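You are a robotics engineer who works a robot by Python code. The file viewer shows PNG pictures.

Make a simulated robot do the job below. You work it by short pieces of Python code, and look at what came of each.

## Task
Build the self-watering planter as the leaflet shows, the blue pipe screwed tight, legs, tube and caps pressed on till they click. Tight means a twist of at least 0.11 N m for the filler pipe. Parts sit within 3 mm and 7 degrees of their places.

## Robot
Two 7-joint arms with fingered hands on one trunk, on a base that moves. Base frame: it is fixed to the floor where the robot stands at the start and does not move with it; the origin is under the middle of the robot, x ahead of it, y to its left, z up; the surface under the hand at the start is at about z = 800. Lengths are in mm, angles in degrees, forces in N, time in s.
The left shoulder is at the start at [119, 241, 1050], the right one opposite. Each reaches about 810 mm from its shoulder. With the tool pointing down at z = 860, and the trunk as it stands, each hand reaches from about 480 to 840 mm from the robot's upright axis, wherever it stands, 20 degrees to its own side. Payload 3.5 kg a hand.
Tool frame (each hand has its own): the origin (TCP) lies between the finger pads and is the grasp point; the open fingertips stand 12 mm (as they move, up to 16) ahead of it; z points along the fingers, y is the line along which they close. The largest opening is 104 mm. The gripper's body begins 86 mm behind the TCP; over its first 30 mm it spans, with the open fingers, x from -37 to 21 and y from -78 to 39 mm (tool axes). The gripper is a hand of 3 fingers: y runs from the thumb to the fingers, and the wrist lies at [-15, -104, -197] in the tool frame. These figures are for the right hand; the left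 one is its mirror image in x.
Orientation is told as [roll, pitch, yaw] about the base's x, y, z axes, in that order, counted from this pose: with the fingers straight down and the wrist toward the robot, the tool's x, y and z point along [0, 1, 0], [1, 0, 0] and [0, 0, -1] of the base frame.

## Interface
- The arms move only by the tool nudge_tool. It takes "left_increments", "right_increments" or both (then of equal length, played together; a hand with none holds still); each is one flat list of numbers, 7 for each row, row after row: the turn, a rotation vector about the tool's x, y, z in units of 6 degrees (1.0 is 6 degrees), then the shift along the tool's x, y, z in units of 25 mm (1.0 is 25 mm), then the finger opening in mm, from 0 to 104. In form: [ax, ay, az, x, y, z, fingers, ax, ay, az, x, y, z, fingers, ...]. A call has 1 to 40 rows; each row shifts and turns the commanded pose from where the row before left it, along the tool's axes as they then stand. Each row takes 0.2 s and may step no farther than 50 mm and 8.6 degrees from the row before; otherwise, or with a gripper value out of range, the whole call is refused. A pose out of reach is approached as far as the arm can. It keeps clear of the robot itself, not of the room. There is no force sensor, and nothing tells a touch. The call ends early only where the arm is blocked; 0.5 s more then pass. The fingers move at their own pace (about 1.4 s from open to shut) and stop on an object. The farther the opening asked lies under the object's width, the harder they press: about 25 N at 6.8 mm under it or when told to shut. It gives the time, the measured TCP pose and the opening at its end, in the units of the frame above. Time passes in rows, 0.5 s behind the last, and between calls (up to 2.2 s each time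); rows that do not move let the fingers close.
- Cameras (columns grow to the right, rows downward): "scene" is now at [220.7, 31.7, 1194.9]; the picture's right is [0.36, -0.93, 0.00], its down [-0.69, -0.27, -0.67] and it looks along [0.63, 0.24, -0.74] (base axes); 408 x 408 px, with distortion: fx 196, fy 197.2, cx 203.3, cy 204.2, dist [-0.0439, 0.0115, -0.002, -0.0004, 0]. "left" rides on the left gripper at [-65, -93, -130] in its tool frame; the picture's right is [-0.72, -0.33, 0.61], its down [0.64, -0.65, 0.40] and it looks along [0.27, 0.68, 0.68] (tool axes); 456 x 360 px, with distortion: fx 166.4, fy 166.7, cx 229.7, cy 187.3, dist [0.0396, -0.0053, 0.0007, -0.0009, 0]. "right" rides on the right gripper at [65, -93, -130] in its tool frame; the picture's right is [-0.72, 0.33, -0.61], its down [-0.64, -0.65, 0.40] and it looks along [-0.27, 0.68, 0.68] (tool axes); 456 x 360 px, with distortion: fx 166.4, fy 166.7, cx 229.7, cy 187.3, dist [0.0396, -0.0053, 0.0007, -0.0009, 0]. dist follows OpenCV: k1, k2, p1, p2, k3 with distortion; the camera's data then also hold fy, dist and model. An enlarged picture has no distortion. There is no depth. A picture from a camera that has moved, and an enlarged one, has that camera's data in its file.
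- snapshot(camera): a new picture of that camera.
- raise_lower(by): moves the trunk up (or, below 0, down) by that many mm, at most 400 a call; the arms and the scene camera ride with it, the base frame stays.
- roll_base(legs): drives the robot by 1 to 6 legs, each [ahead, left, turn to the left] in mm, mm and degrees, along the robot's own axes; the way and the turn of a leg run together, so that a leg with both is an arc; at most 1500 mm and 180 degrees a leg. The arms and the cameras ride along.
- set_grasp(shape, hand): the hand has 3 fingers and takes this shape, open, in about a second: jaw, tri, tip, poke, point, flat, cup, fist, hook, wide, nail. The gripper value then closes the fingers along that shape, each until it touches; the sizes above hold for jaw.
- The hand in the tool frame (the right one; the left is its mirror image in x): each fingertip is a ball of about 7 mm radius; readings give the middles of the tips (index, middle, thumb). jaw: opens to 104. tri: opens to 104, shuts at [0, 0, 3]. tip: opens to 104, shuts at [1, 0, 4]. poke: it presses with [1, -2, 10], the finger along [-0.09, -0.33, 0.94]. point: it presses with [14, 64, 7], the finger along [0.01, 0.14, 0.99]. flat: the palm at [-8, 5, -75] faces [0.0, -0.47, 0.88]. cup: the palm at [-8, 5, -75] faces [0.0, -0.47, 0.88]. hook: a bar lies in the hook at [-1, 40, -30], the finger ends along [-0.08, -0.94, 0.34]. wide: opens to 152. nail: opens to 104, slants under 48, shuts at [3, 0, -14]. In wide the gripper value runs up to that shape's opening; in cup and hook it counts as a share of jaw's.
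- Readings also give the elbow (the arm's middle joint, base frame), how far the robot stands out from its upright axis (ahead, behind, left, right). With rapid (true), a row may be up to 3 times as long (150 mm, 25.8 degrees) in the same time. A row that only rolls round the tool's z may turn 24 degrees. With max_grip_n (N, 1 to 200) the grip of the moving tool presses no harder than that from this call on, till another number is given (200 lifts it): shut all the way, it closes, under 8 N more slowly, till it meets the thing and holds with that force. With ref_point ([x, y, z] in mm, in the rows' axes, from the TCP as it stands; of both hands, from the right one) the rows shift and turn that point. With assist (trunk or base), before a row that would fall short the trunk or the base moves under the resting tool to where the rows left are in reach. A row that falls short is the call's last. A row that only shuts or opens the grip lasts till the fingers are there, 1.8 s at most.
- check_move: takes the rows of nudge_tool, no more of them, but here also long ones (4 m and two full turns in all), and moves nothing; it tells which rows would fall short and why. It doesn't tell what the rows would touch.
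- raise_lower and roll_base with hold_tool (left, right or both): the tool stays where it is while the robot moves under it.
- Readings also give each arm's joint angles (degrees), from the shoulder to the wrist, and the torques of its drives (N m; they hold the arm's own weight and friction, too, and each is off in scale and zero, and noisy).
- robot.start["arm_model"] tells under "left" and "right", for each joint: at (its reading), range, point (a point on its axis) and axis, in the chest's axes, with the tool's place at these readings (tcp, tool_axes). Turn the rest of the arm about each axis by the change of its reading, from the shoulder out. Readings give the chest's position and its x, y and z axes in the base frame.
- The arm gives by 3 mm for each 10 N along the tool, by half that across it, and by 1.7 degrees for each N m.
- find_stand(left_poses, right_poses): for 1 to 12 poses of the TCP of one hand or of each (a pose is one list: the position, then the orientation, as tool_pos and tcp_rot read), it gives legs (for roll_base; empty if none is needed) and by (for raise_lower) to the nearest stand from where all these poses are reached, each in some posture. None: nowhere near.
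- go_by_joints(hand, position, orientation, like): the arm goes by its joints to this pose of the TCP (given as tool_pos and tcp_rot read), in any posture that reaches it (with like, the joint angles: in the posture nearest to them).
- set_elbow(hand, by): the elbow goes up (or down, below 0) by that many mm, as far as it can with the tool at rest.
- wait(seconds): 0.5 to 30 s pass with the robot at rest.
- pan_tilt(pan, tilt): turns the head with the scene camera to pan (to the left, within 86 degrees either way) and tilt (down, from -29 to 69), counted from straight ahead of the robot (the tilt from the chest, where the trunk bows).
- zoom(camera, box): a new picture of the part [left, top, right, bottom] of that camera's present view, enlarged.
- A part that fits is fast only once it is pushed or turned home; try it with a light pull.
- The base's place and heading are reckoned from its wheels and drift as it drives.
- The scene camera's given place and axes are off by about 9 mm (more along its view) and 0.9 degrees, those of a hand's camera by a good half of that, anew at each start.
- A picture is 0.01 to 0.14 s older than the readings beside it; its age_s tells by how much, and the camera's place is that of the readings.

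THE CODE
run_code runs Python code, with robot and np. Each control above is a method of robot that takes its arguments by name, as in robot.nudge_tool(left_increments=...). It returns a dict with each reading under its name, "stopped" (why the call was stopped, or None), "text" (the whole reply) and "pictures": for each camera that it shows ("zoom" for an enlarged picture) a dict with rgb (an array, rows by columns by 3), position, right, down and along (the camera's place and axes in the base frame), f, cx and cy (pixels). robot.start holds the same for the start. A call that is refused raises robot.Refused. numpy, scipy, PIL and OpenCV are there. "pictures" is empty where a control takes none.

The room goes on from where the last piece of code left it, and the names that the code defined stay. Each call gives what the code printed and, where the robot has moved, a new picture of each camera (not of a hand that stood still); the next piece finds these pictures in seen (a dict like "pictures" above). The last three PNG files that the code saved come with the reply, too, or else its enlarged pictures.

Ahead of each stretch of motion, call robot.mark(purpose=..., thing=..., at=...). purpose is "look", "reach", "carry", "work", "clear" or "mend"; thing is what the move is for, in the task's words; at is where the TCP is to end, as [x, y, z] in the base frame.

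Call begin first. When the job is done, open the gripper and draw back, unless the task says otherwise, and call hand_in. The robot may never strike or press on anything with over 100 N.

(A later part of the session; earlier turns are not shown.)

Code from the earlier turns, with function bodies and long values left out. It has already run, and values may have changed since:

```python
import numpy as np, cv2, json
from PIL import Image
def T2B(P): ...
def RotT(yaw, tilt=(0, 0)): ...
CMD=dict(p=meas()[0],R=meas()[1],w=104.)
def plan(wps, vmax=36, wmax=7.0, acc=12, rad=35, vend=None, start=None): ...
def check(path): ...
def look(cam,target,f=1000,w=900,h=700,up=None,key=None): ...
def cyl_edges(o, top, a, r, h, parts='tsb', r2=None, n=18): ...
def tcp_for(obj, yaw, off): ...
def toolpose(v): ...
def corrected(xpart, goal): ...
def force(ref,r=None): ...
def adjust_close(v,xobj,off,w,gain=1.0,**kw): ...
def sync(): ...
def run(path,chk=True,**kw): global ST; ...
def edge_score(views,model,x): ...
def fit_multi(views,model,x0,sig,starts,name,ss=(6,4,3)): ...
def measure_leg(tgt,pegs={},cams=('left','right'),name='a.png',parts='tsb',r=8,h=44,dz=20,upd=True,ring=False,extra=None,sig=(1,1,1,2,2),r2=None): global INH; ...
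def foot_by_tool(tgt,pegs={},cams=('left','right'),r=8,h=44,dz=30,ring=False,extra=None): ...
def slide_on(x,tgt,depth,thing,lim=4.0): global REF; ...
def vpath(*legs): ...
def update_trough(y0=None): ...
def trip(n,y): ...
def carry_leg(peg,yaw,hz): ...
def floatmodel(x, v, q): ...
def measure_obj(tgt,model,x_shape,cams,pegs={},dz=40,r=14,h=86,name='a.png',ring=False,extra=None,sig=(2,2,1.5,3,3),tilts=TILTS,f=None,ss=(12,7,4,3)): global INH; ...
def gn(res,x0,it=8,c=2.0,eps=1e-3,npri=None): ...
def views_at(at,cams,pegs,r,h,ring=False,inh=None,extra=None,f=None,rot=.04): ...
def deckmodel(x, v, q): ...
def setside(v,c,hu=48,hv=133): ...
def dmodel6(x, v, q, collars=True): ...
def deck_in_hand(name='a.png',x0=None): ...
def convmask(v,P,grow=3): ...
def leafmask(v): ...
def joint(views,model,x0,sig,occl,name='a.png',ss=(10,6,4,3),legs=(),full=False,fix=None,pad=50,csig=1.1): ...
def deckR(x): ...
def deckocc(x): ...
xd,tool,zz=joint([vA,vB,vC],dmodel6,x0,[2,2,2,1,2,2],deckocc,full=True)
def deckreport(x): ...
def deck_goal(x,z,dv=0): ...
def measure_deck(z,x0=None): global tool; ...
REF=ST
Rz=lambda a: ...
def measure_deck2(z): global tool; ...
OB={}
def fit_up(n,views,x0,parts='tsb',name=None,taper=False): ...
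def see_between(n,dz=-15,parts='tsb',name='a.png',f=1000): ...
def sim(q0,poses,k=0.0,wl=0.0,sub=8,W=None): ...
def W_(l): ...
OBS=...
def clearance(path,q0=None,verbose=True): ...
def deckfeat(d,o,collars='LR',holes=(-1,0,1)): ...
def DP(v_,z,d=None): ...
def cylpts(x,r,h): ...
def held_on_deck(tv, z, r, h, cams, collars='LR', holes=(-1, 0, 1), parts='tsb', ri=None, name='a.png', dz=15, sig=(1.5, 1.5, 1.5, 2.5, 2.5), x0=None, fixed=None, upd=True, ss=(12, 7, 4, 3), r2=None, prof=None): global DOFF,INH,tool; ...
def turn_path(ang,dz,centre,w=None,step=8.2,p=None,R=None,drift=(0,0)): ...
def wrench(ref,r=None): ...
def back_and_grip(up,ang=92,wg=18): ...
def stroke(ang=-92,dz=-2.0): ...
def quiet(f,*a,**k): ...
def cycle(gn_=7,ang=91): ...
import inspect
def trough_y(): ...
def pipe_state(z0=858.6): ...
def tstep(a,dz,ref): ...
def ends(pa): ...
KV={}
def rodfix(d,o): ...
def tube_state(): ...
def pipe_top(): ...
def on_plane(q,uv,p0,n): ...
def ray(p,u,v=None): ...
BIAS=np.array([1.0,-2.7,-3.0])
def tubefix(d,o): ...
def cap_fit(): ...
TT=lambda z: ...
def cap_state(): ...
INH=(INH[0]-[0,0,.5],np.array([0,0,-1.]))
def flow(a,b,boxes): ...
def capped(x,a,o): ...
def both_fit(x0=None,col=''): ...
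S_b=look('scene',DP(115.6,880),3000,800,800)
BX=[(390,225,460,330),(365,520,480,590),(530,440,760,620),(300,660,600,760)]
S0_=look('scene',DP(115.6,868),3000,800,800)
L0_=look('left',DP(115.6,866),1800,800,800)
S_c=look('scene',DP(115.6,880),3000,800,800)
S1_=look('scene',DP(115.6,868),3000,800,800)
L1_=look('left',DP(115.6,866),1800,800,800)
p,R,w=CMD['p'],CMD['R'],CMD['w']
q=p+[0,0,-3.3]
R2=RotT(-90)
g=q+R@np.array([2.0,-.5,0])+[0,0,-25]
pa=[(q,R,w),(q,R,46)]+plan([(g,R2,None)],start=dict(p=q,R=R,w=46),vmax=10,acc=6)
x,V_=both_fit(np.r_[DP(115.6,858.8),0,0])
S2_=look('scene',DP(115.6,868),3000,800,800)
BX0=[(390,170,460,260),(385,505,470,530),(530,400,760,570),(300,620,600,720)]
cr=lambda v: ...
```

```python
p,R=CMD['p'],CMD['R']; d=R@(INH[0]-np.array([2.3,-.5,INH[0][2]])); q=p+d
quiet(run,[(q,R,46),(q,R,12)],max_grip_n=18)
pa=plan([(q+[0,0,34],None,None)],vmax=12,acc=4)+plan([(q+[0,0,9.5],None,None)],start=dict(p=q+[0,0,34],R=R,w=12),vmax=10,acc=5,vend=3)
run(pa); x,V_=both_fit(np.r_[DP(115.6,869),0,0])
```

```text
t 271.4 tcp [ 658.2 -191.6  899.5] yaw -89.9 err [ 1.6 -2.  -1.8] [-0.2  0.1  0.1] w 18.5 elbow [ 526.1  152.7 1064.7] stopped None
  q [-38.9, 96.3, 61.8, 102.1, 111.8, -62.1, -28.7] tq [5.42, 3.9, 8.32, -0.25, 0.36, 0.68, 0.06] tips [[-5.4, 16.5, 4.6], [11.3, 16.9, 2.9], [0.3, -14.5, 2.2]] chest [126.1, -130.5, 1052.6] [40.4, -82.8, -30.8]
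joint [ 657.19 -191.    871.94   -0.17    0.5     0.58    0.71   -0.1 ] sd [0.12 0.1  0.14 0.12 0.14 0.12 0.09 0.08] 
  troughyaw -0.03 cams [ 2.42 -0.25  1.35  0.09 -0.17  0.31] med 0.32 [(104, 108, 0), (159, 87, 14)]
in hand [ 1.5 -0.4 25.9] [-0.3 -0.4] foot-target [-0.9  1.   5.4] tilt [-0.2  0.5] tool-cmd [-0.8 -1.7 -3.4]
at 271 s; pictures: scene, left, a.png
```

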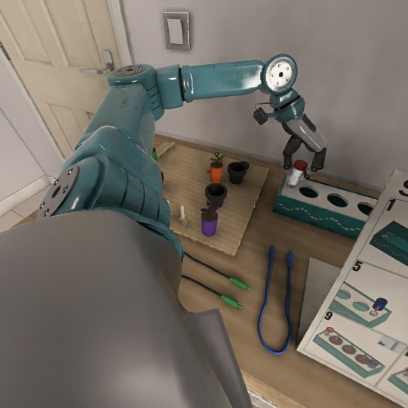

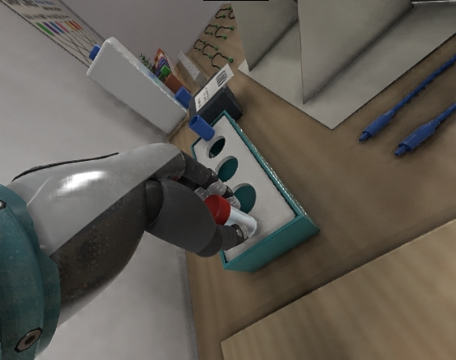

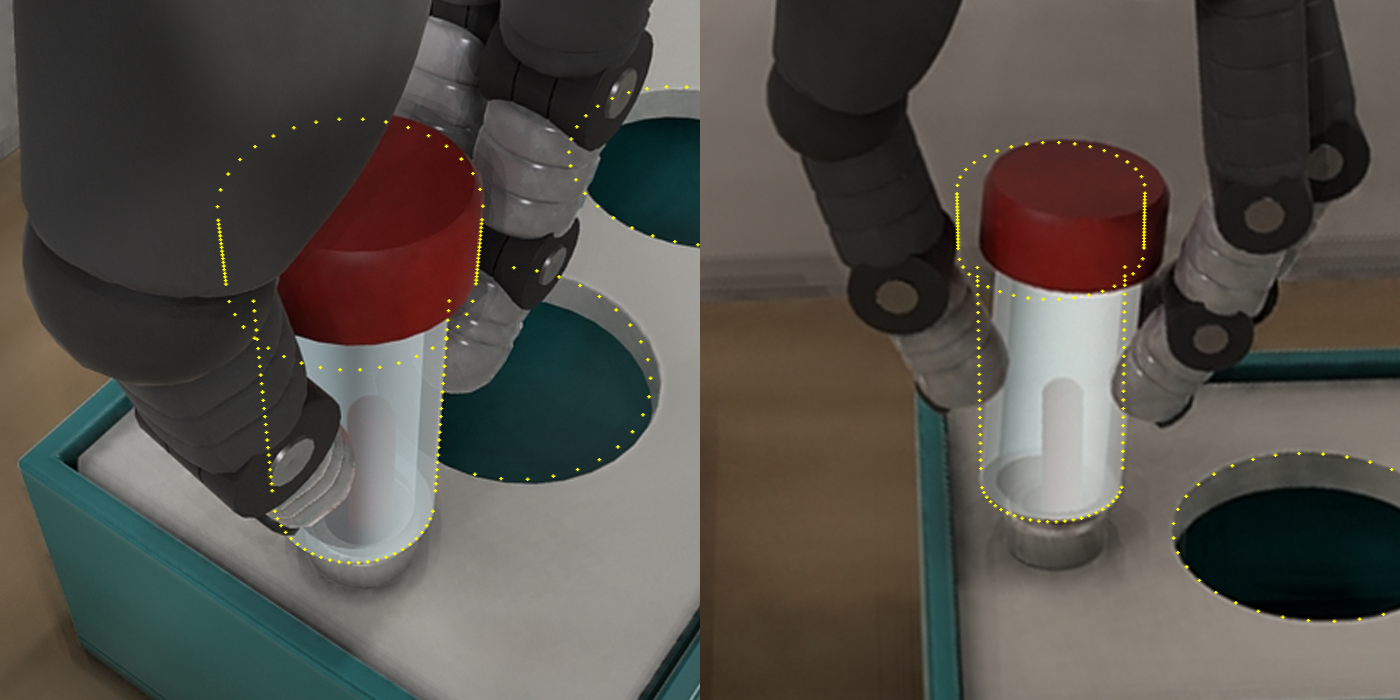

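```python
DOFF=np.array([.6,.97,-.09])
def both_fit(x0=None,col='',ss=(12,7,4,3),sig=(1.5,1.5,2,2,2)): 
    return held_on_deck(115.6,866.5,15.3,58.1,('left','scene'),collars=col,holes=(0,1),dz=25,sig=sig,ss=ss,prof=capped,x0=x0)
x,V_=both_fit(np.r_[657.2,-191,871.5,2,-3.5],ss=(18,12,7,4,3),sig=(2,2,2,4,4))
```

```text
joint [ 657.56 -190.74  871.36    2.04   -4.24    0.62    0.6    -0.09] sd [0.11 0.09 0.12 0.1  0.11 0.12 0.09 0.08] 
  troughyaw -0.03 cams [ 2.6  -1.05 -0.41  0.28 -0.17  0.14] med 0.26 [(114, 103, 0), (169, 87, 14)]
in hand [ 2.1  0.2 28.3] [1.9 4.4] foot-target [-0.5  1.4  4.9] tilt [ 2.  -4.2] tool-cmd [-1.  -0.9 -1.7]
at 271 s; pictures: a.png
```

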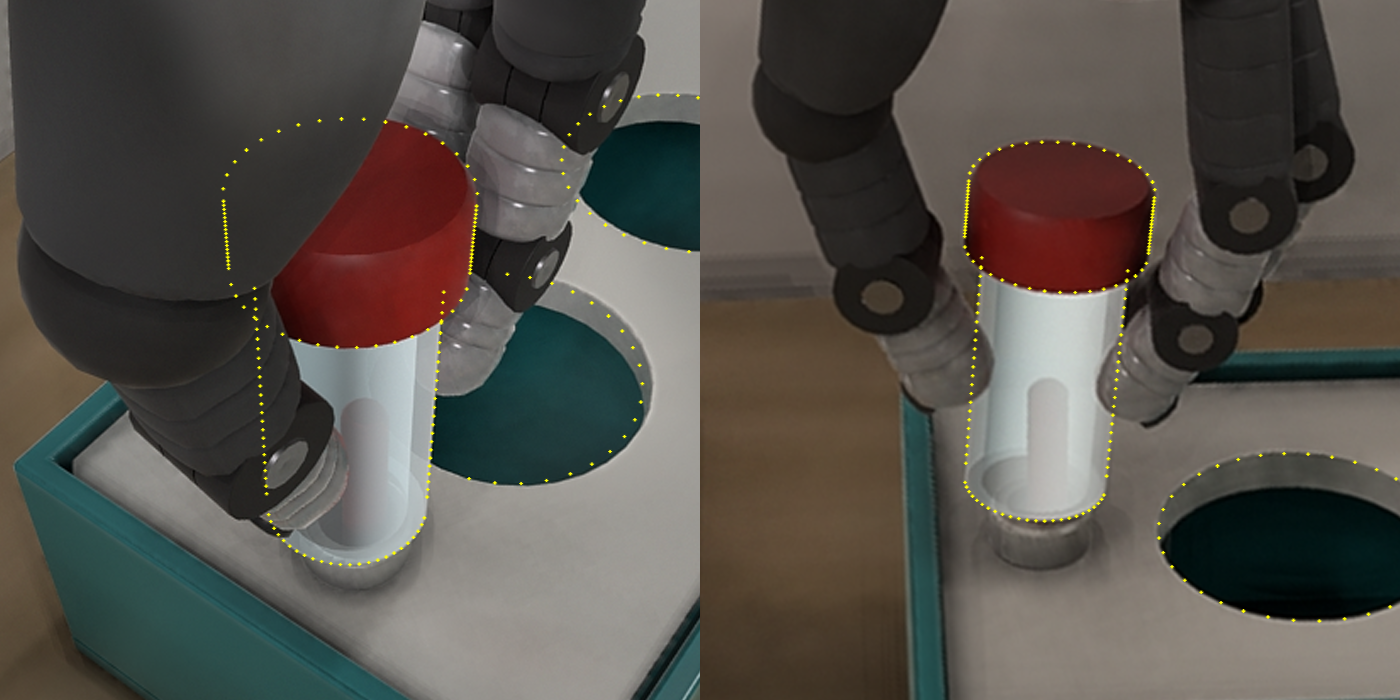

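```python
src=inspect.getsource(held_on_deck).replace("mk=convmask(v,cylpts(x,r,h),6);","mk=convmask(v,cylpts(x,r,h),6)|handmask(v,tl,ST['left_fingertips'],grow=1.25);")
exec(src,globals()); HOD_SRC=src
q,R=corrected(x,DP(115.6,868.5)); p0,R0_=CMD['p'],CMD['R']
run(plan([(q,R,None)],vmax=14,wmax=3,acc=12))
x,V_=both_fit(); e=x[:3]-DP(115.6,866.5)
```

```text
t 272.4 tcp [ 658.5 -191.1  895.5] yaw -90.0 err [ 2.6 -2.2 -2.7] [-0.3  0.   0.1] w 18.5 elbow [ 520.6  165.  1055.4] stopped None
  q [-38.8, 92.6, 61.5, 105.1, 110.9, -57.9, -30.5] tq [5.17, 4.03, 8.38, -0.09, 0.41, 0.79, 0.05] tips [[-5.4, 16.5, 4.6], [11.4, 16.1, 2.7], [0.1, -15.7, 2.3]] chest [126.0, -130.5, 1052.6] [40.4, -82.8, -30.8]
joint [ 658.47 -192.96  868.48   -0.65    0.5     0.59    0.71   -0.1 ] sd [0.11 0.1  0.11 0.1  0.1  0.13 0.09 0.08] 
  troughyaw -0.12 cams [ 1.88 -1.63 -0.57  0.07 -0.13  0.35] med 0.28 [(118, 110, 0), (180, 84, 14)]
in hand [ 2.1 -0.4 27.3] [1.2 3.9] foot-target [ 0.4 -0.9  2. ] tilt [-0.7  0.5] tool-cmd [-0.5 -2.4 -2.6]
at 272 s; pictures: scene, left, a.png
```

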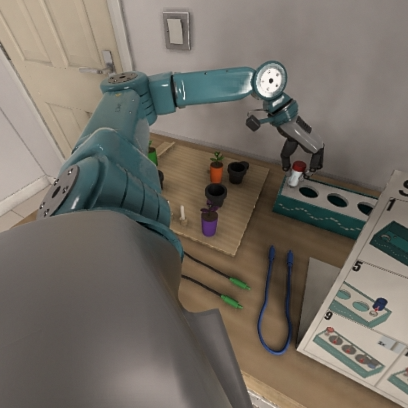

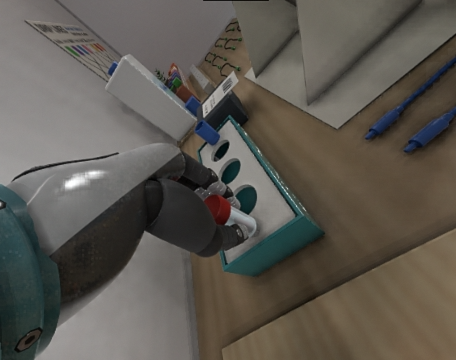

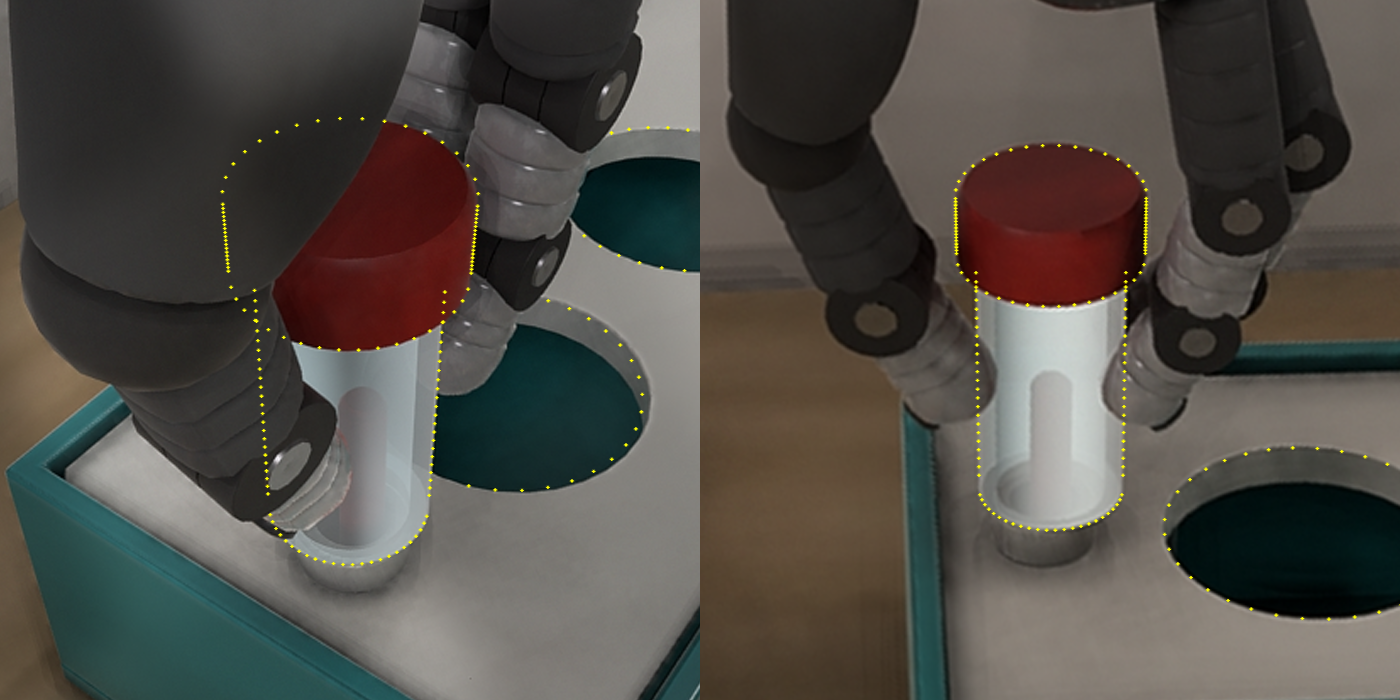

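```python
ok=slide_on(x,DP(115.6,866.5)+[.4,-.4,0],4.0,'clear tube'); x,V_=both_fit()
```

```text
t 273.4 tcp [ 657.2 -189.3  889. ] yaw -90.0 err [ 1.2 -0.9 -3.2] [-0.3  0.   0.1] w 18.5 elbow [ 517.3  163.8 1055.4] stopped None
  q [-39.2, 92.3, 60.9, 105.2, 110.8, -57.0, -31.0] tq [4.88, 4.73, 8.32, -0.73, 0.37, 0.87, 0.02] tips [[-5.4, 16.5, 4.6], [11.4, 16.1, 2.7], [0.0, -16.1, 2.7]] chest [125.9, -130.5, 1052.6] [40.4, -82.8, -30.8]
F [-0.8  0.8  0.7]
joint [ 658.4  -192.24  861.71    2.39    0.35    0.41    0.37   -0.11] sd [0.12 0.1  0.11 0.1  0.1  0.1  0.09 0.07] 
  troughyaw 0.15 cams [ 1.48 -0.31 -0.11  0.3   0.09  0.29] med 0.33 [(127, 97, 0), (169, 83, 14)]
in hand [ 0.8  0.1 28.2] [4.3 3.9] foot-target [ 0.5  0.1 -4.8] tilt [2.4 0.4] tool-cmd [ 0.7 -1.7 -2.4]
at 273 s; pictures: scene, left, a.png
```

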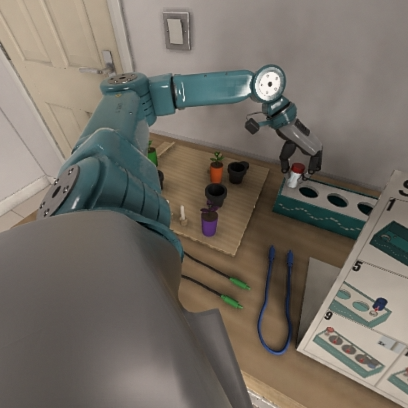

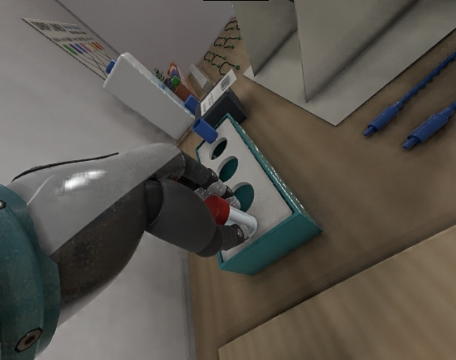

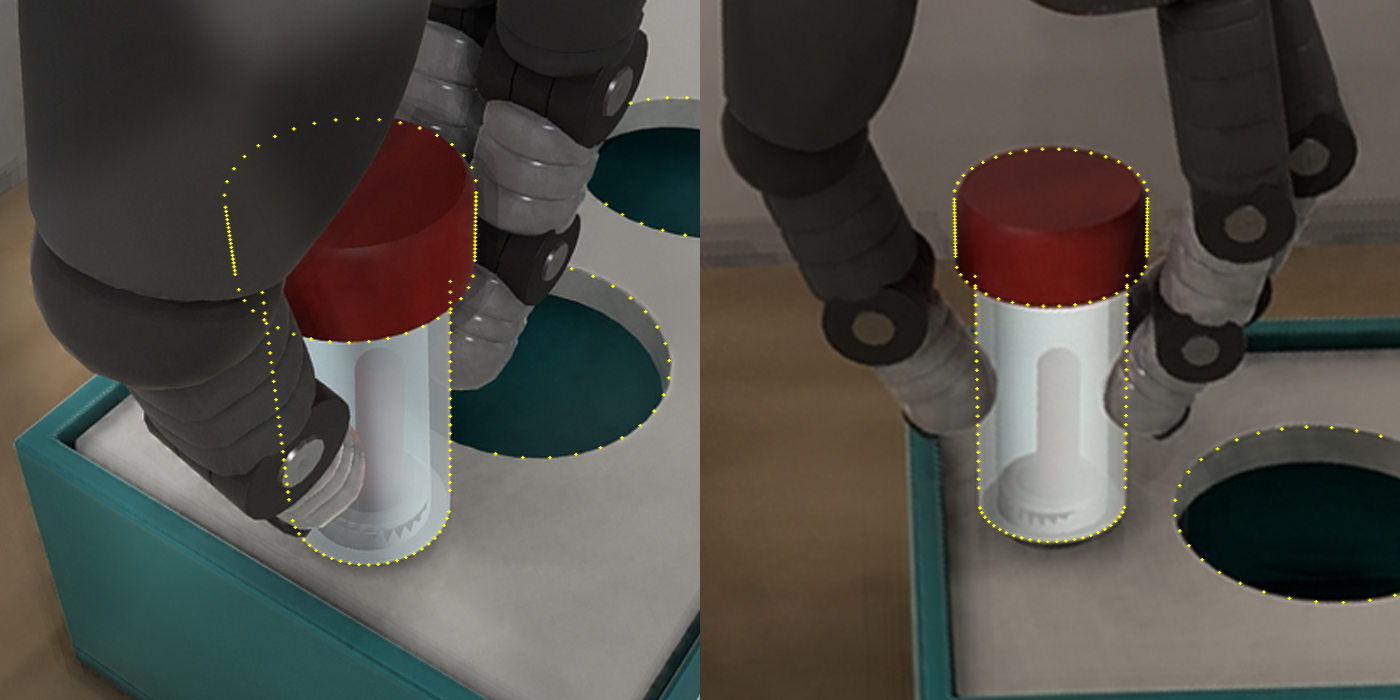

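```python
p,R,w=CMD['p'],CMD['R'],CMD['w']; P0=p.copy()
robot.mark(purpose='work',thing='clear tube',at=list(T2B(p-[0,0,3])))
quiet(run,[(p+[-1.5,0,-1],R,w)]+[(p+[-1.5,0,-z],R,w) for z in(3.5,6,8,10)]); print(force(REF),wrench(REF))
x,V_=both_fit(np.r_[DP(115.6,858.8),0,0]); S_a=look('scene',DP(115.6,868),3000,800,800); print(flow(S0_,S_a,BX0))
```

```text
[ 1.2  1.4 10.7] [ 0.4  1.8 10.4 -0.1 -0.2  0.2]
joint [ 657.28 -191.83  859.29   -0.35    0.17    0.26    0.61   -0.1 ] sd [0.11 0.1  0.11 0.1  0.1  0.12 0.09 0.08] 
  troughyaw -0.15 cams [ 1.57 -0.9  -0.35 -0.05 -0.16  0.42] med 0.28 [(122, 99, 0), (174, 80, 14)]
in hand [ 2.  -0.6 26.1] [1.7 4.3] foot-target [-0.5  0.3 -7.2] tilt [-0.4  0.2] tool-cmd [-0.1 -2.1  3. ]
[(-3, 0, 0.97), (-2, 0, 0.99), (0, -1, 0.98), (-2, -2, 0.99)]
at 275 s; pictures: scene, left, a.png
```

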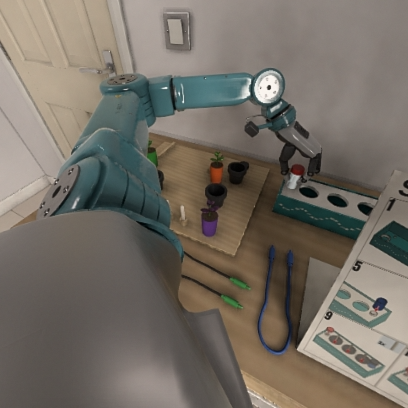

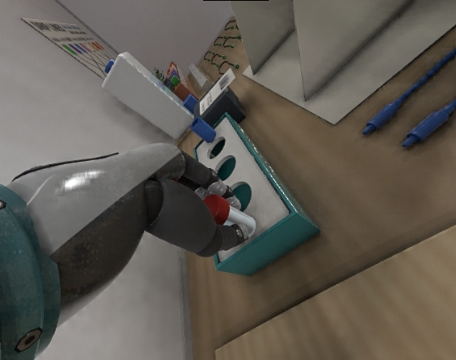

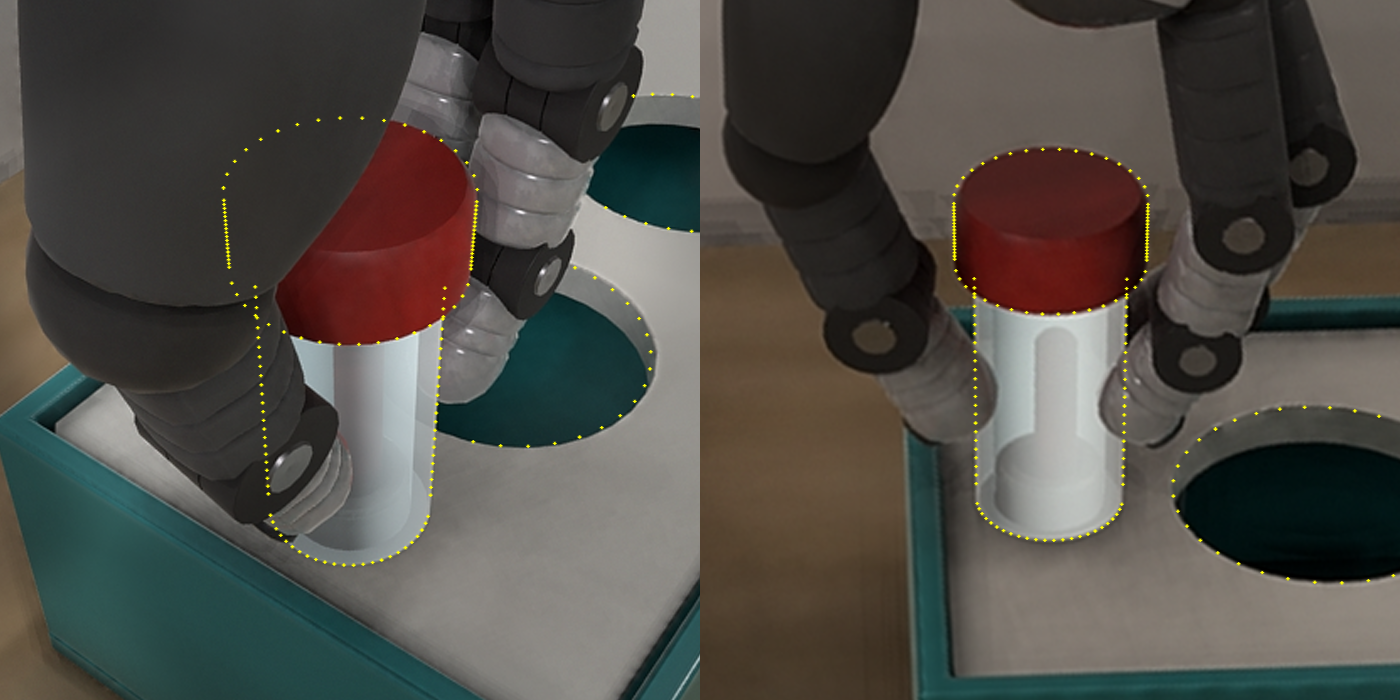

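```python
p,R,w=CMD['p'],CMD['R'],CMD['w']
quiet(run,[(p+[0,0,-2.3],R,w),(p+[0,0,-4.6],R,w)]); print(force(REF))
S_a=look('scene',DP(115.6,868),3000,800,800); print(flow(S0_,S_a,BX0)); p=CMD['p']
quiet(run,[(p+np.array([0,-.6,10.3])*t,R,w) for t in(.33,.66,1)]); print(force(REF),wrench(REF))
S_b=look('scene',DP(115.6,868),3000,800,800); print(flow(S0_,S_b,BX0)); x,V_=both_fit(np.r_[DP(115.6,858.8),0,0])
```

```text
[ 1.8  0.9 17.6]
[(-9, 3, 0.96), (-4, 2, 0.99), (-2, -3, 0.97), (-2, -2, 0.99)]
[ 1.4  0.2 -0.1] [ 1.2  0.7 -0.2 -0.1 -0.  -0. ]
[(-1, 2, 0.97), (0, 3, 0.99), (3, 2, 0.98), (-2, -1, 0.99)]
joint [ 656.8  -192.15  859.08   -0.35    0.22   -0.53    0.31   -0.04] sd [0.11 0.1  0.11 0.1  0.1  0.1  0.09 0.07] 
  troughyaw -0.05 cams [ 2.19  0.32  1.16  0.07 -0.11  0.34] med 0.24 [(120, 98, 0), (164, 80, 14)]
in hand [ 1.9 -0.7 26.9] [1.6 4.1] foot-target [-0.   0.3 -7.4] tilt [-0.3  0.2] tool-cmd [-0.5 -1.9 -2. ]
at 276 s; pictures: scene, a.png
```

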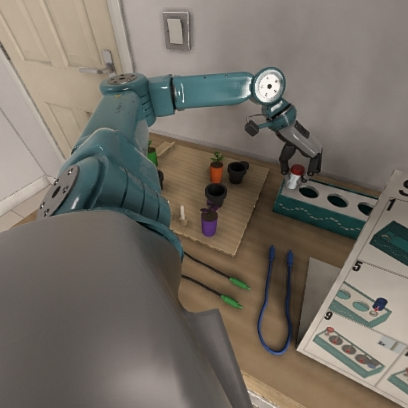

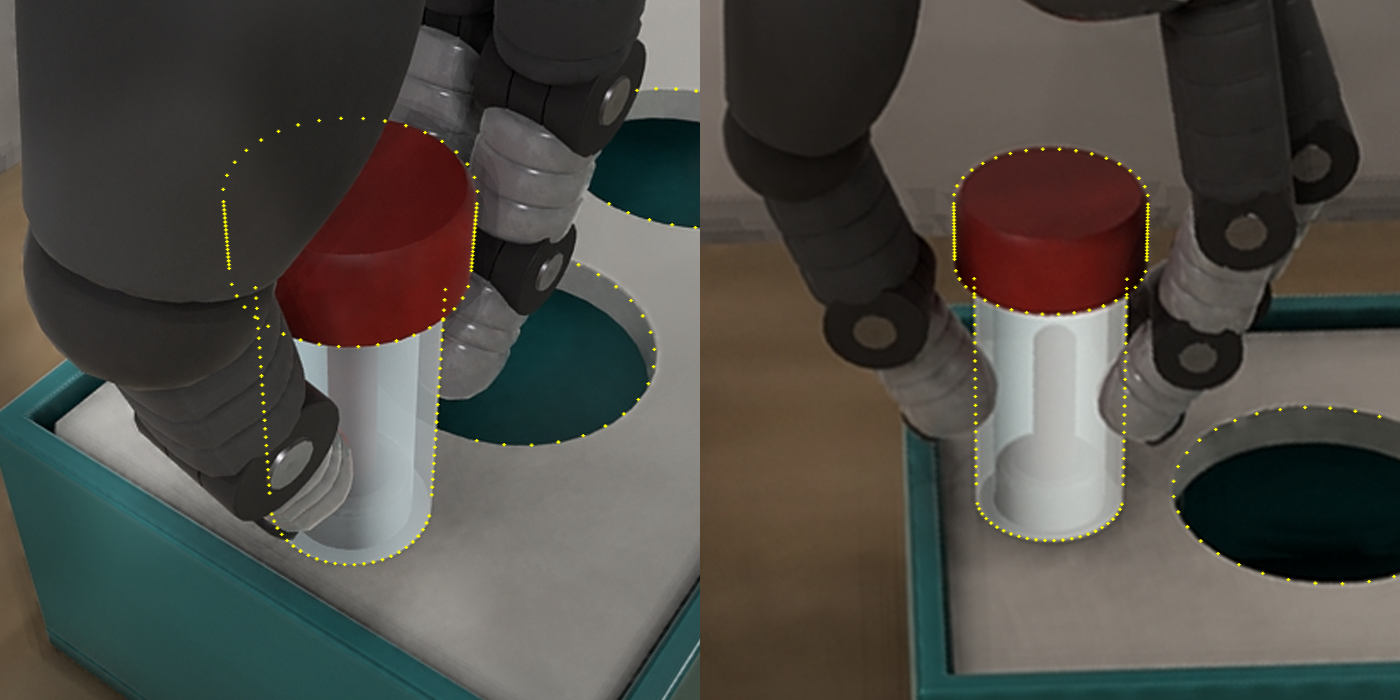

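```python
p,R,w=CMD['p'],CMD['R'],CMD['w']
quiet(run,[(p+np.array([.2,-.2,2.6]),R,w)]); print(force(REF),wrench(REF))
S_c=look('scene',DP(115.6,868),3000,800,800); print(flow(S_b,S_c,BX0))
cr=lambda v: cv2.resize(v['rgb'][150:680,290:800],None,fx=1.5,fy=1.5,interpolation=cv2.INTER_CUBIC)
Image.fromarray(np.hstack([cr(S_b),cr(S_c)])).save('b.png')
```

```text
[ 0.4 -0.9 -2. ] [-0.2 -0.3 -2.2 -0.2 -0.1  0.1]
[(1, -12, 0.99), (-1, -11, 1.0), (-1, -9, 0.99), (-2, -3, 0.99)]
at 277 s; pictures: scene, b.png
```

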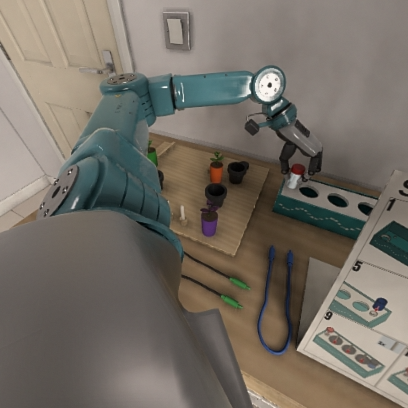

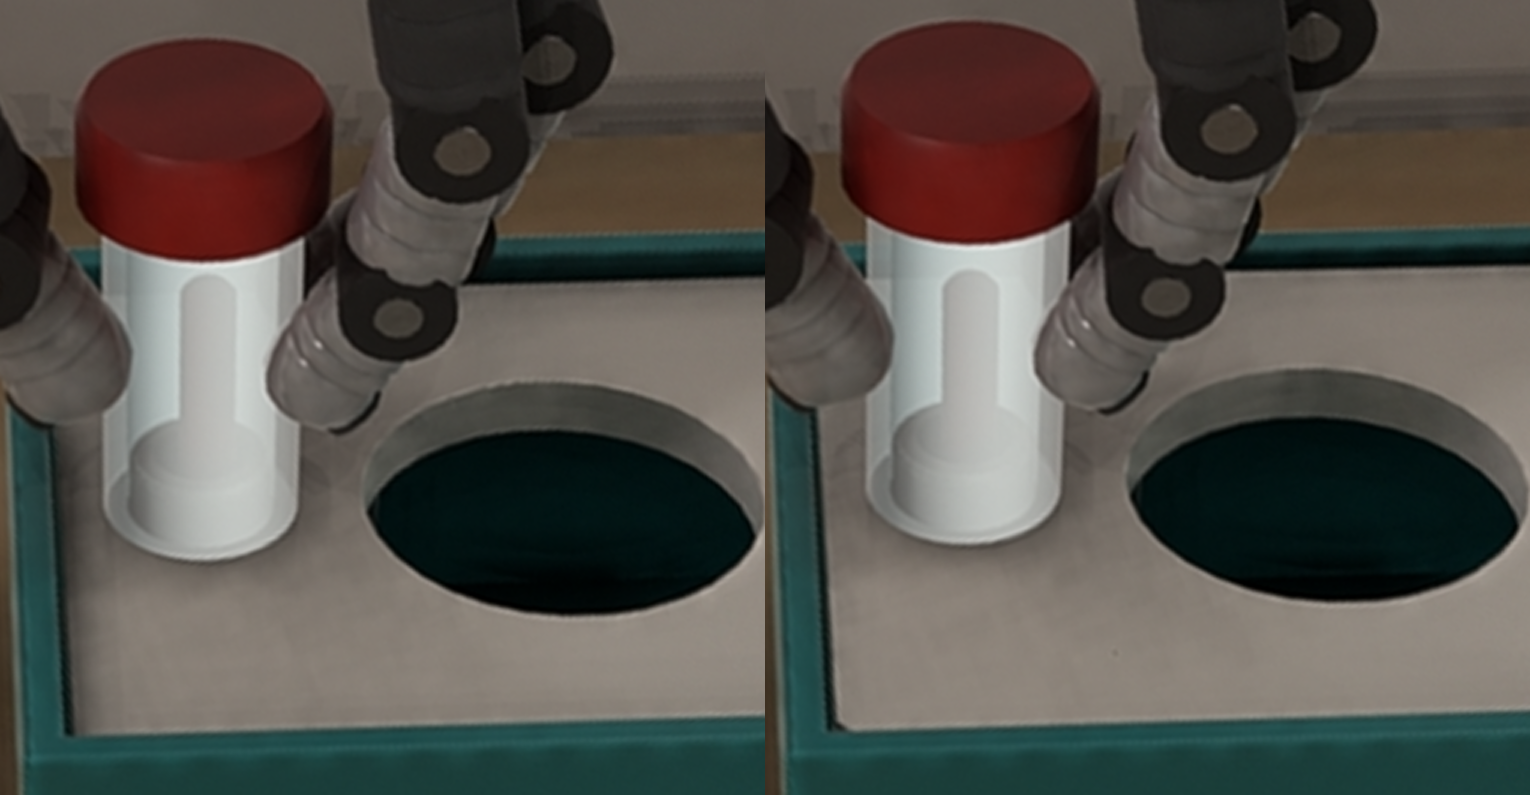

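```python
robot.mark(purpose='clear',thing='clear tube',at=list(T2B(CMD['p']+[0,0,50])))
p,R=CMD['p']+[-.2,.2,-2.7],CMD['R']; quiet(run,[(p,R,CMD['w']),(p,R,CMD['w']),(p,R,52)])
x,V_=both_fit(np.r_[DP(115.6,858.8),0,0]); S_REF=look('scene',DP(115.6,868),3000,800,800); print(flow(S_b,S_REF,BX0))
OBS['tube']=(x[0],x[1],16,918)
yaw=-80; g=tcp_for([*OB['black'][:2],824],yaw,(2.5,-.3,0))-BIAS; p=CMD['p']
pa=plan([(p+[0,0,58],RotT(-90),None),(g+[0,-8,115],yaw,54),(g,None,None)],rad=[16,45],vend=8)
print(check(pa)[:40]); clearance(pa)
```

```text
joint [ 656.76 -192.26  858.81   -0.07    0.13   -0.69    0.23    0.01] sd [0.11 0.09 0.1  0.09 0.09 0.1  0.09 0.07] 
  troughyaw -0.07 cams [ 1.43  0.47 -1.71  0.09 -0.11  0.27] med 0.27 [(150, 94, 0), (209, 87, 14)]
in hand [ 2.  -0.6 27.8] [1.8 4.3] foot-target [ 0.2  0.2 -7.7] tilt [-0.1  0.1] tool-cmd [-0.6 -1.8 -1.3]
[(-2, -3, 0.99), (-2, -2, 0.99), (-2, -3, 0.98), (-2, -3, 1.0)]
every row is in reach
left fingertips at
clear [(('cam', 'orange'), 16), (('cam', 'potB'), 81), (('wrist', 'orange'), 86)] min elbow z 1022 max joint step 6 end q [-26.  83.  45.  80. 114. -67. -54.]
at 279 s; pictures: scene, left, a.png
```

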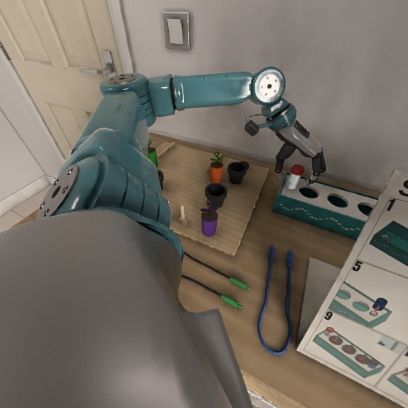

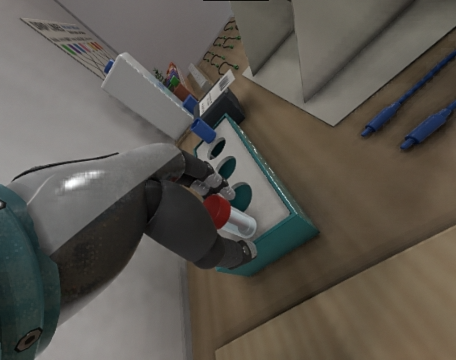

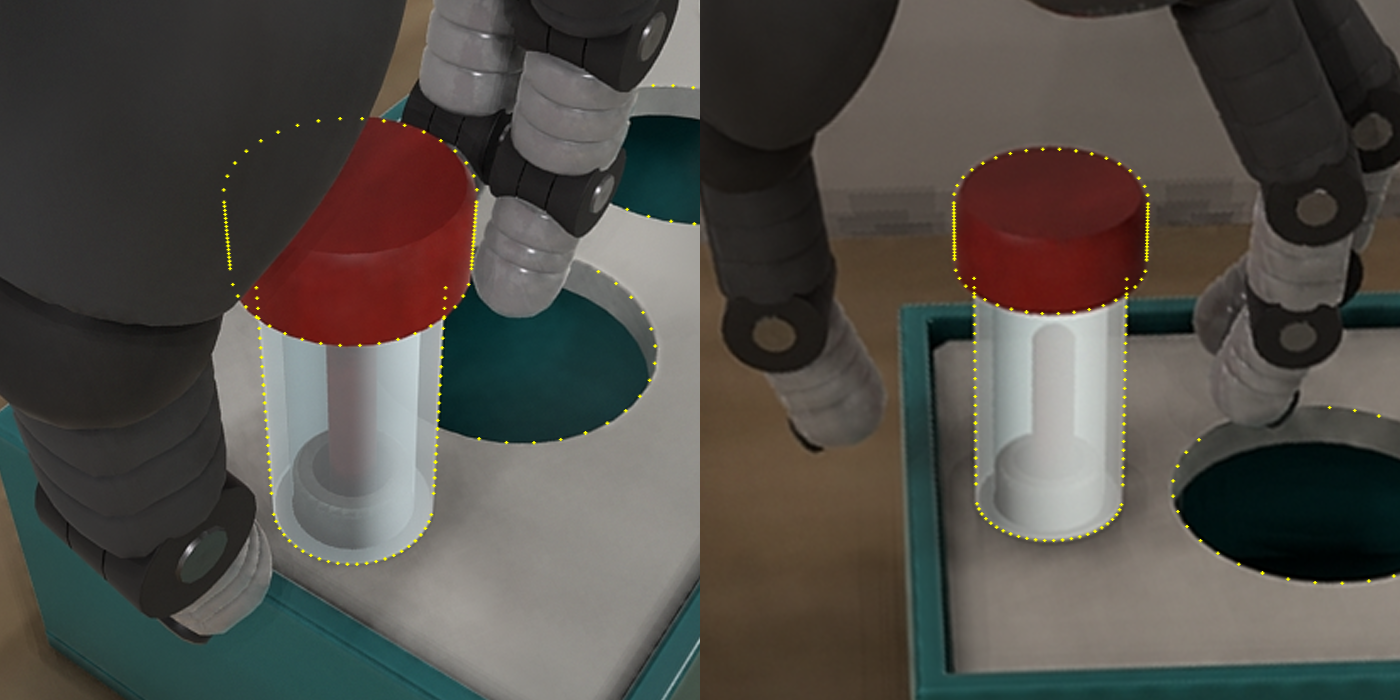

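```python
robot.mark(purpose='reach',thing='black cap',at=list(T2B(g-[0,0,5])))
run(pa); v,x=see_between('black',dz=-5); print(x); print(toolpose(v)[1].T@(x[:3]-toolpose(v)[0]))
```

```text
t 281.8 tcp [754.5 -37.5 822.7] yaw -80.2 err [ 2.  -0.9 -4.3] [-0.2 -0.1 -0.2] w 52.9 elbow [ 499.6  188.7 1035.3] stopped None
  q [-36.9, 85.3, 50.6, 78.4, 118.0, -63.7, -56.4] tq [4.01, 5.85, 8.13, 0.31, 0.54, 0.4, 0.11] tips [[-5.0, 34.5, 4.5], [11.3, 34.1, 3.8], [-0.2, -35.2, 2.5]] chest [125.1, -129.3, 1057.6] [40.4, -82.8, -30.8]
fit [755.19 -37.15 820.89  18.01  11.64] sd [0.11 0.12 0.21 0.01 0.01] n 68 med 0.16
[755.2 -37.2 820.9  18.   11.6]
[1.2 0.8 0.7]
at 282 s; pictures: scene, left, a.png
```

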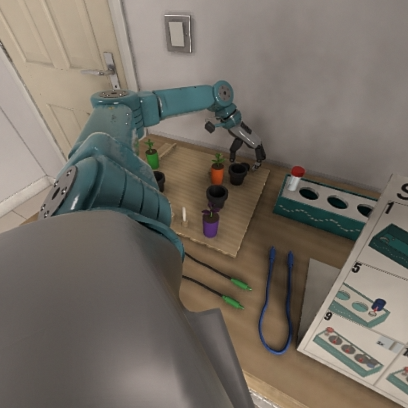

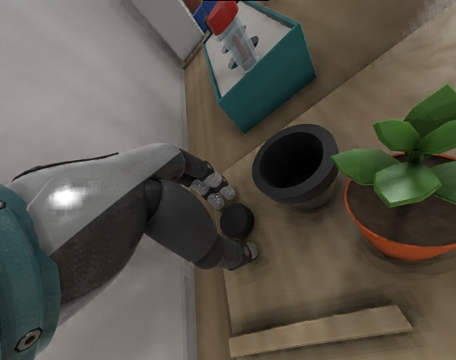

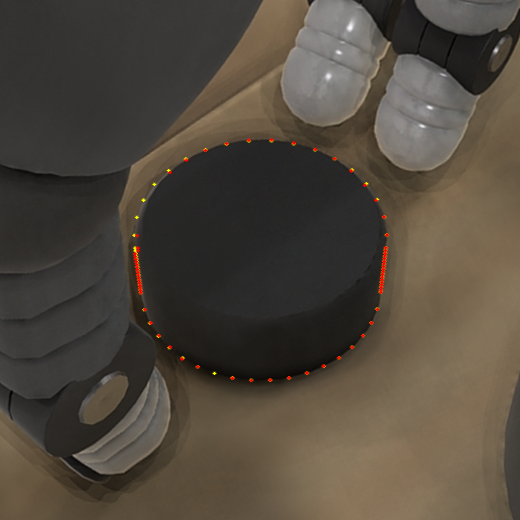

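```python
KV['potB_l2']=look('left',[679,-36,840],700,900,900); KV['orange_l']=look('left',[651,18,860],350,900,900)
adjust_close(v,x[:3],(2.4,-.2,0.9),24,max_grip_n=16)
INH=(np.array([2.6,.4,11.5]),np.array([0,0,-1.]))
PT_=lambda z: DP(-115.8,z)
p=CMD['p']; c=tcp_for(PT_(903.2+10),-80,INH[0])-BIAS
pa=plan([(p+[0,-6,105],None,None),((725,-200,945),None,None),(c+[10,35,16],None,None),(c,None,None)],rad=[45,70,25],vend=7)
robot.mark(purpose='carry',thing='black cap',at=list(T2B(c-[0,0,18])))
cl,_=clearance(pa); print(np.array([a[0] for a in pa]).round())
```

```text
obj in tool [1.2 0.8 0.7] shift [-1.1 -1.2  0.2]
t 283.1 tcp [752.  -39.8 823.9] yaw -80.2 err [ 0.7 -1.9 -3.3] [-0.2 -0.1 -0.2] w 31.0 elbow [ 500.7  192.  1035.3] stopped None
  q [-36.8, 85.2, 50.8, 79.0, 117.5, -63.7, -55.7] tq [4.01, 6.27, 8.11, 0.05, 0.66, 0.31, 0.09] tips [[-5.8, 21.4, 3.9], [10.6, 22.1, 3.5], [0.1, -22.3, 1.7]] chest [125.2, -129.4, 1057.6] [40.4, -82.8, -30.8]
clear [(('cam', 'orange'), 23), (('cam', 'leaf'), 80), (('cam', 'potB'), 88)] min elbow z 1027 max joint step 5 end q [-44. 139.  57.  79. 117. -45.  -4.]
[[ 751.  -38.  836.]
 [ 751.  -39.  856.]
 [ 751.  -41.  888.]
 [ 750.  -50.  917.]
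 [ 747.  -72.  933.]
 [ 741. -106.  937.]
 [ 735. -141.  940.]
 [ 728. -176.  942.]
 [ 719. -210.  944.]
 [ 708. -244.  945.]
 [ 696. -278.  944.]
 [ 683. -311.  944.]
 [ 671. -345.  944.]
 [ 658. -378.  943.]
 [ 650. -404.  936.]
 [ 646. -417.  930.]
 [ 645. -421.  928.]]
at 283 s; pictures: scene, left, 5107_zoom.png, 5108_zoom.png, 5109_zoom.png
```

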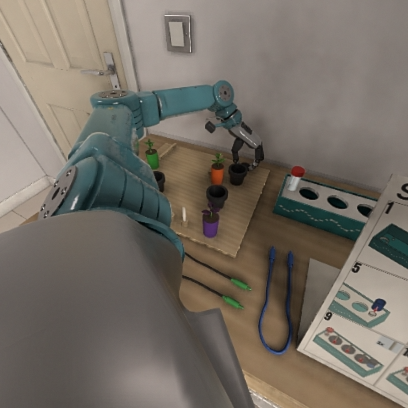

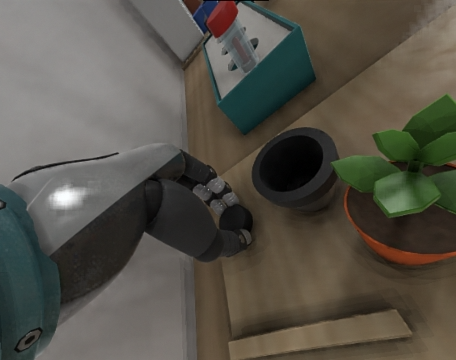

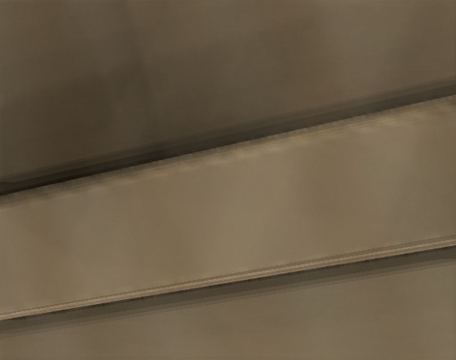

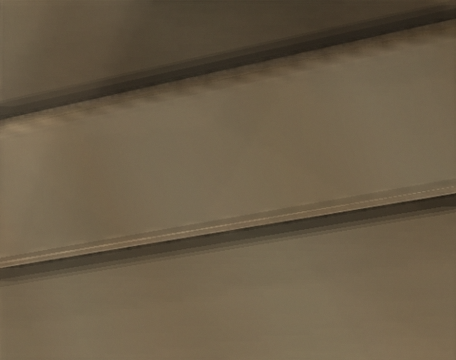

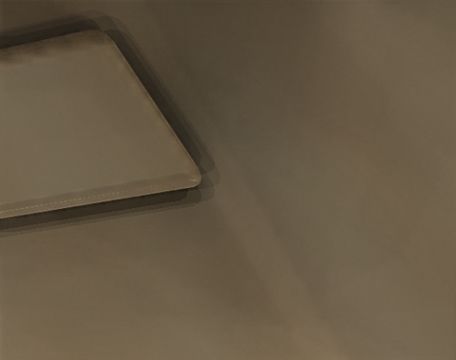

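```python
run(pa)
def pipefix(d,o):
    return [cyl_edges(o,DP(-115.8,903.2,d),np.array([0,0,1.]),14.7,44.4,'sb',n=22)]
def bcap_fit(ss=(12,7,4,3),sig=(1.5,1.5,1.5,2,2),x0=None): return held_on_deck(-115.8,903.2,18.0,11.6,('left','right'),collars='',holes=(-1,0),dz=-10,sig=sig,ss=ss,fixed=pipefix,x0=x0)
x,V_=bcap_fit(ss=(18,10,6,4,3),sig=(2,2,2,3,3))
```

```text
t 287.0 tcp [ 645.8 -423.   926.9] yaw -80.2 err [ 0.7 -1.9 -0.8] [-0.  -0.  -0.2] w 30.3 elbow [ 557.9  -54.1 1150.4] stopped None
  q [-46.6, 139.7, 58.4, 77.6, 115.7, -45.4, -4.4] tq [10.48, 0.29, 7.28, -1.86, 0.04, 0.84, 0.06] tips [[-5.8, 21.4, 3.9], [10.6, 22.1, 3.5], [0.1, -22.3, 1.7]] chest [125.2, -130.5, 1056.4] [40.4, -82.8, -30.8]
joint [ 649.12 -423.5   912.47   -0.77   -0.31   -0.34    0.2     0.13] sd [0.14 0.12 0.16 0.42 0.64 0.11 0.07 0.05] 
  troughyaw 0.01 cams [ 1.67 -0.96  0.34  0.99 -0.2   0.09] med 0.26 [(154, 58, 0), (143, 59, 10)]
in hand [ 4.   1.3 13.7] [-0.9  0.2] foot-target [-0.2  0.3  9.3] tilt [-0.8 -0.3] tool-cmd [-0.1 -1.8 -1.5]
at 287 s; pictures: scene, left, a.png
```

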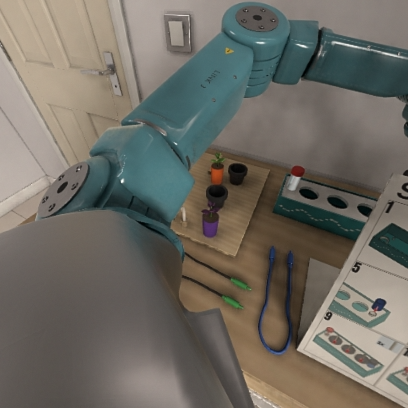

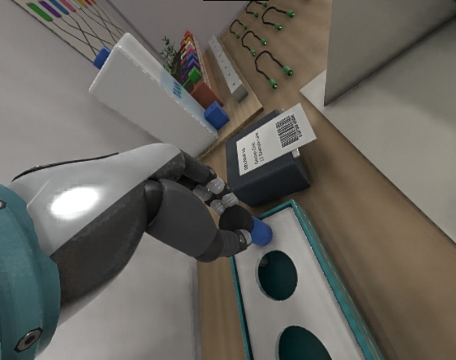

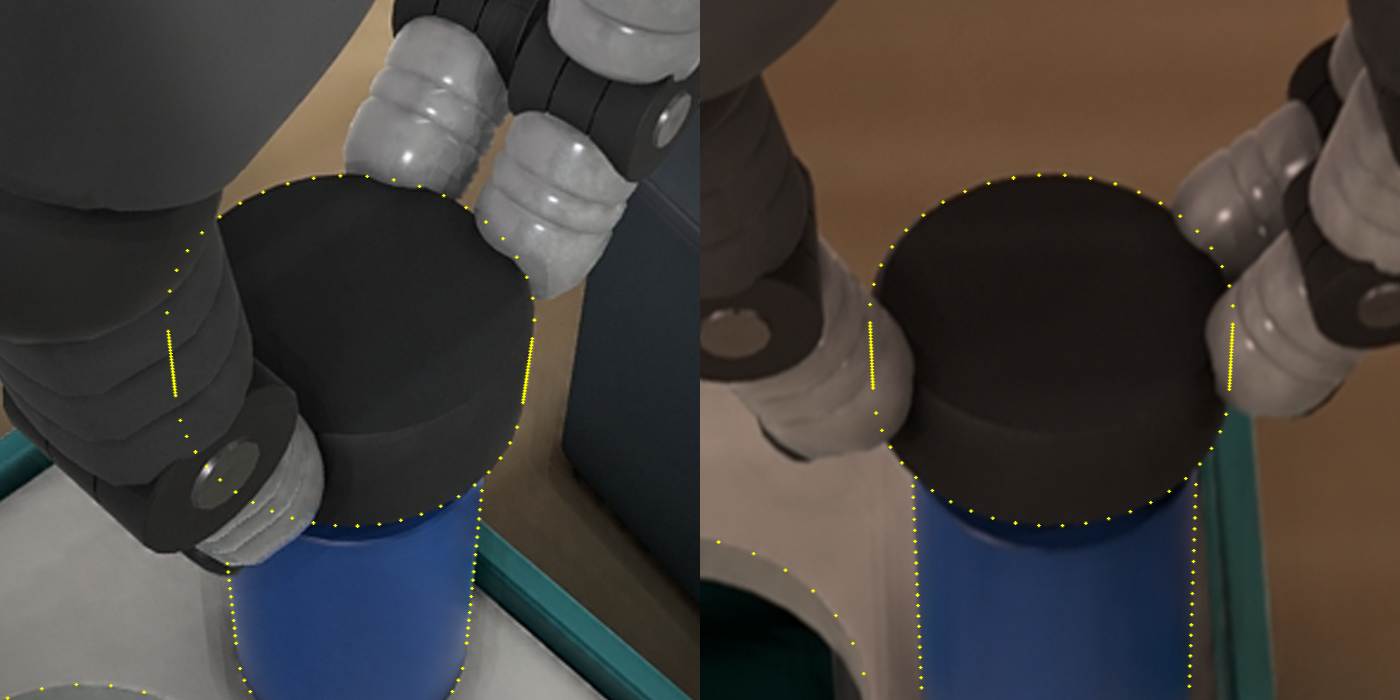

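```python
q=CMD['p']+PT_(905.7)-x[:3]; p=CMD['p']
run([(p+(q-p)*t,CMD['R'],CMD['w']) for t in(.6,1)],max_grip_n=18)
x,V_=bcap_fit(); e=x[:3]-PT_(903.2); print(e)
if np.hypot(*e[:2])<1.0 and np.abs(x[3:5]).max()<3:
    ok=slide_on(x,PT_(903.2)+np.r_[e[:2]*.4,0],3.5,'black cap'); x,V_=bcap_fit()
```

```text
t 287.8 tcp [ 646.3 -422.8  920.5] yaw -80.2 err [ 1.  -1.5 -0.4] [-0.  -0.  -0.2] w 29.0 elbow [ 557.8  -52.8 1146.5] stopped None
  q [-47.1, 139.6, 58.1, 78.0, 115.3, -44.5, -4.2] tq [10.0, 0.71, 7.45, -2.2, 0.16, 0.84, 0.08] tips [[-6.4, 19.9, 4.5], [10.6, 22.1, 3.5], [2.1, -22.4, 3.0]] chest [125.2, -130.5, 1056.4] [40.4, -82.8, -30.8]
joint [ 649.85 -423.22  905.7     0.76   -0.25   -0.32    0.19    0.15] sd [0.14 0.12 0.16 0.39 0.58 0.11 0.07 0.05] 
  troughyaw 0.03 cams [ 1.32 -2.01 -0.21  0.97 -0.15  0.08] med 0.27 [(151, 56, 0), (135, 56, 10)]
in hand [ 4.3  1.4 13.7] [0.6 0.4] foot-target [0.5 0.6 2.5] tilt [ 0.8 -0.3] tool-cmd [ 0.1 -1.1 -1.5]
[0.5 0.6 2.5]
t 288.9 tcp [ 644.4 -423.6  916. ] yaw -80.2 err [-0.7 -1.9  1.1] [-0.2 -0.  -0.2] w 29.9 elbow [ 556.3  -50.4 1146.7] stopped None
  q [-47.2, 139.5, 57.7, 78.8, 114.8, -43.6, -3.5] tq [8.47, 0.54, 5.58, -1.26, 0.07, 0.33, 0.05] tips [[-7.0, 20.6, 3.0], [12.5, 21.6, 3.2], [-0.1, -21.3, 3.4]] chest [124.9, -130.4, 1056.5] [40.4, -82.8, -30.8]
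F [ 0.3 -1.   3.3]
joint [ 647.54 -423.35  903.37   -2.83    0.67   -0.39    0.14    0.15] sd [0.15 0.13 0.17 0.46 0.66 0.11 0.08 0.05] 
  troughyaw 0.01 cams [ 2.43 -0.53 -0.55  0.93 -0.11  0.12] med 0.26 [(136, 55, 0), (131, 55, 10)]
in hand [ 4.2  1.  12.6] [-2.7 -0.9] foot-target [-1.8  0.5  0.2] tilt [-2.8  0.7] tool-cmd [-1.8 -1.3  1. ]
at 289 s; pictures: scene, left, a.png
```

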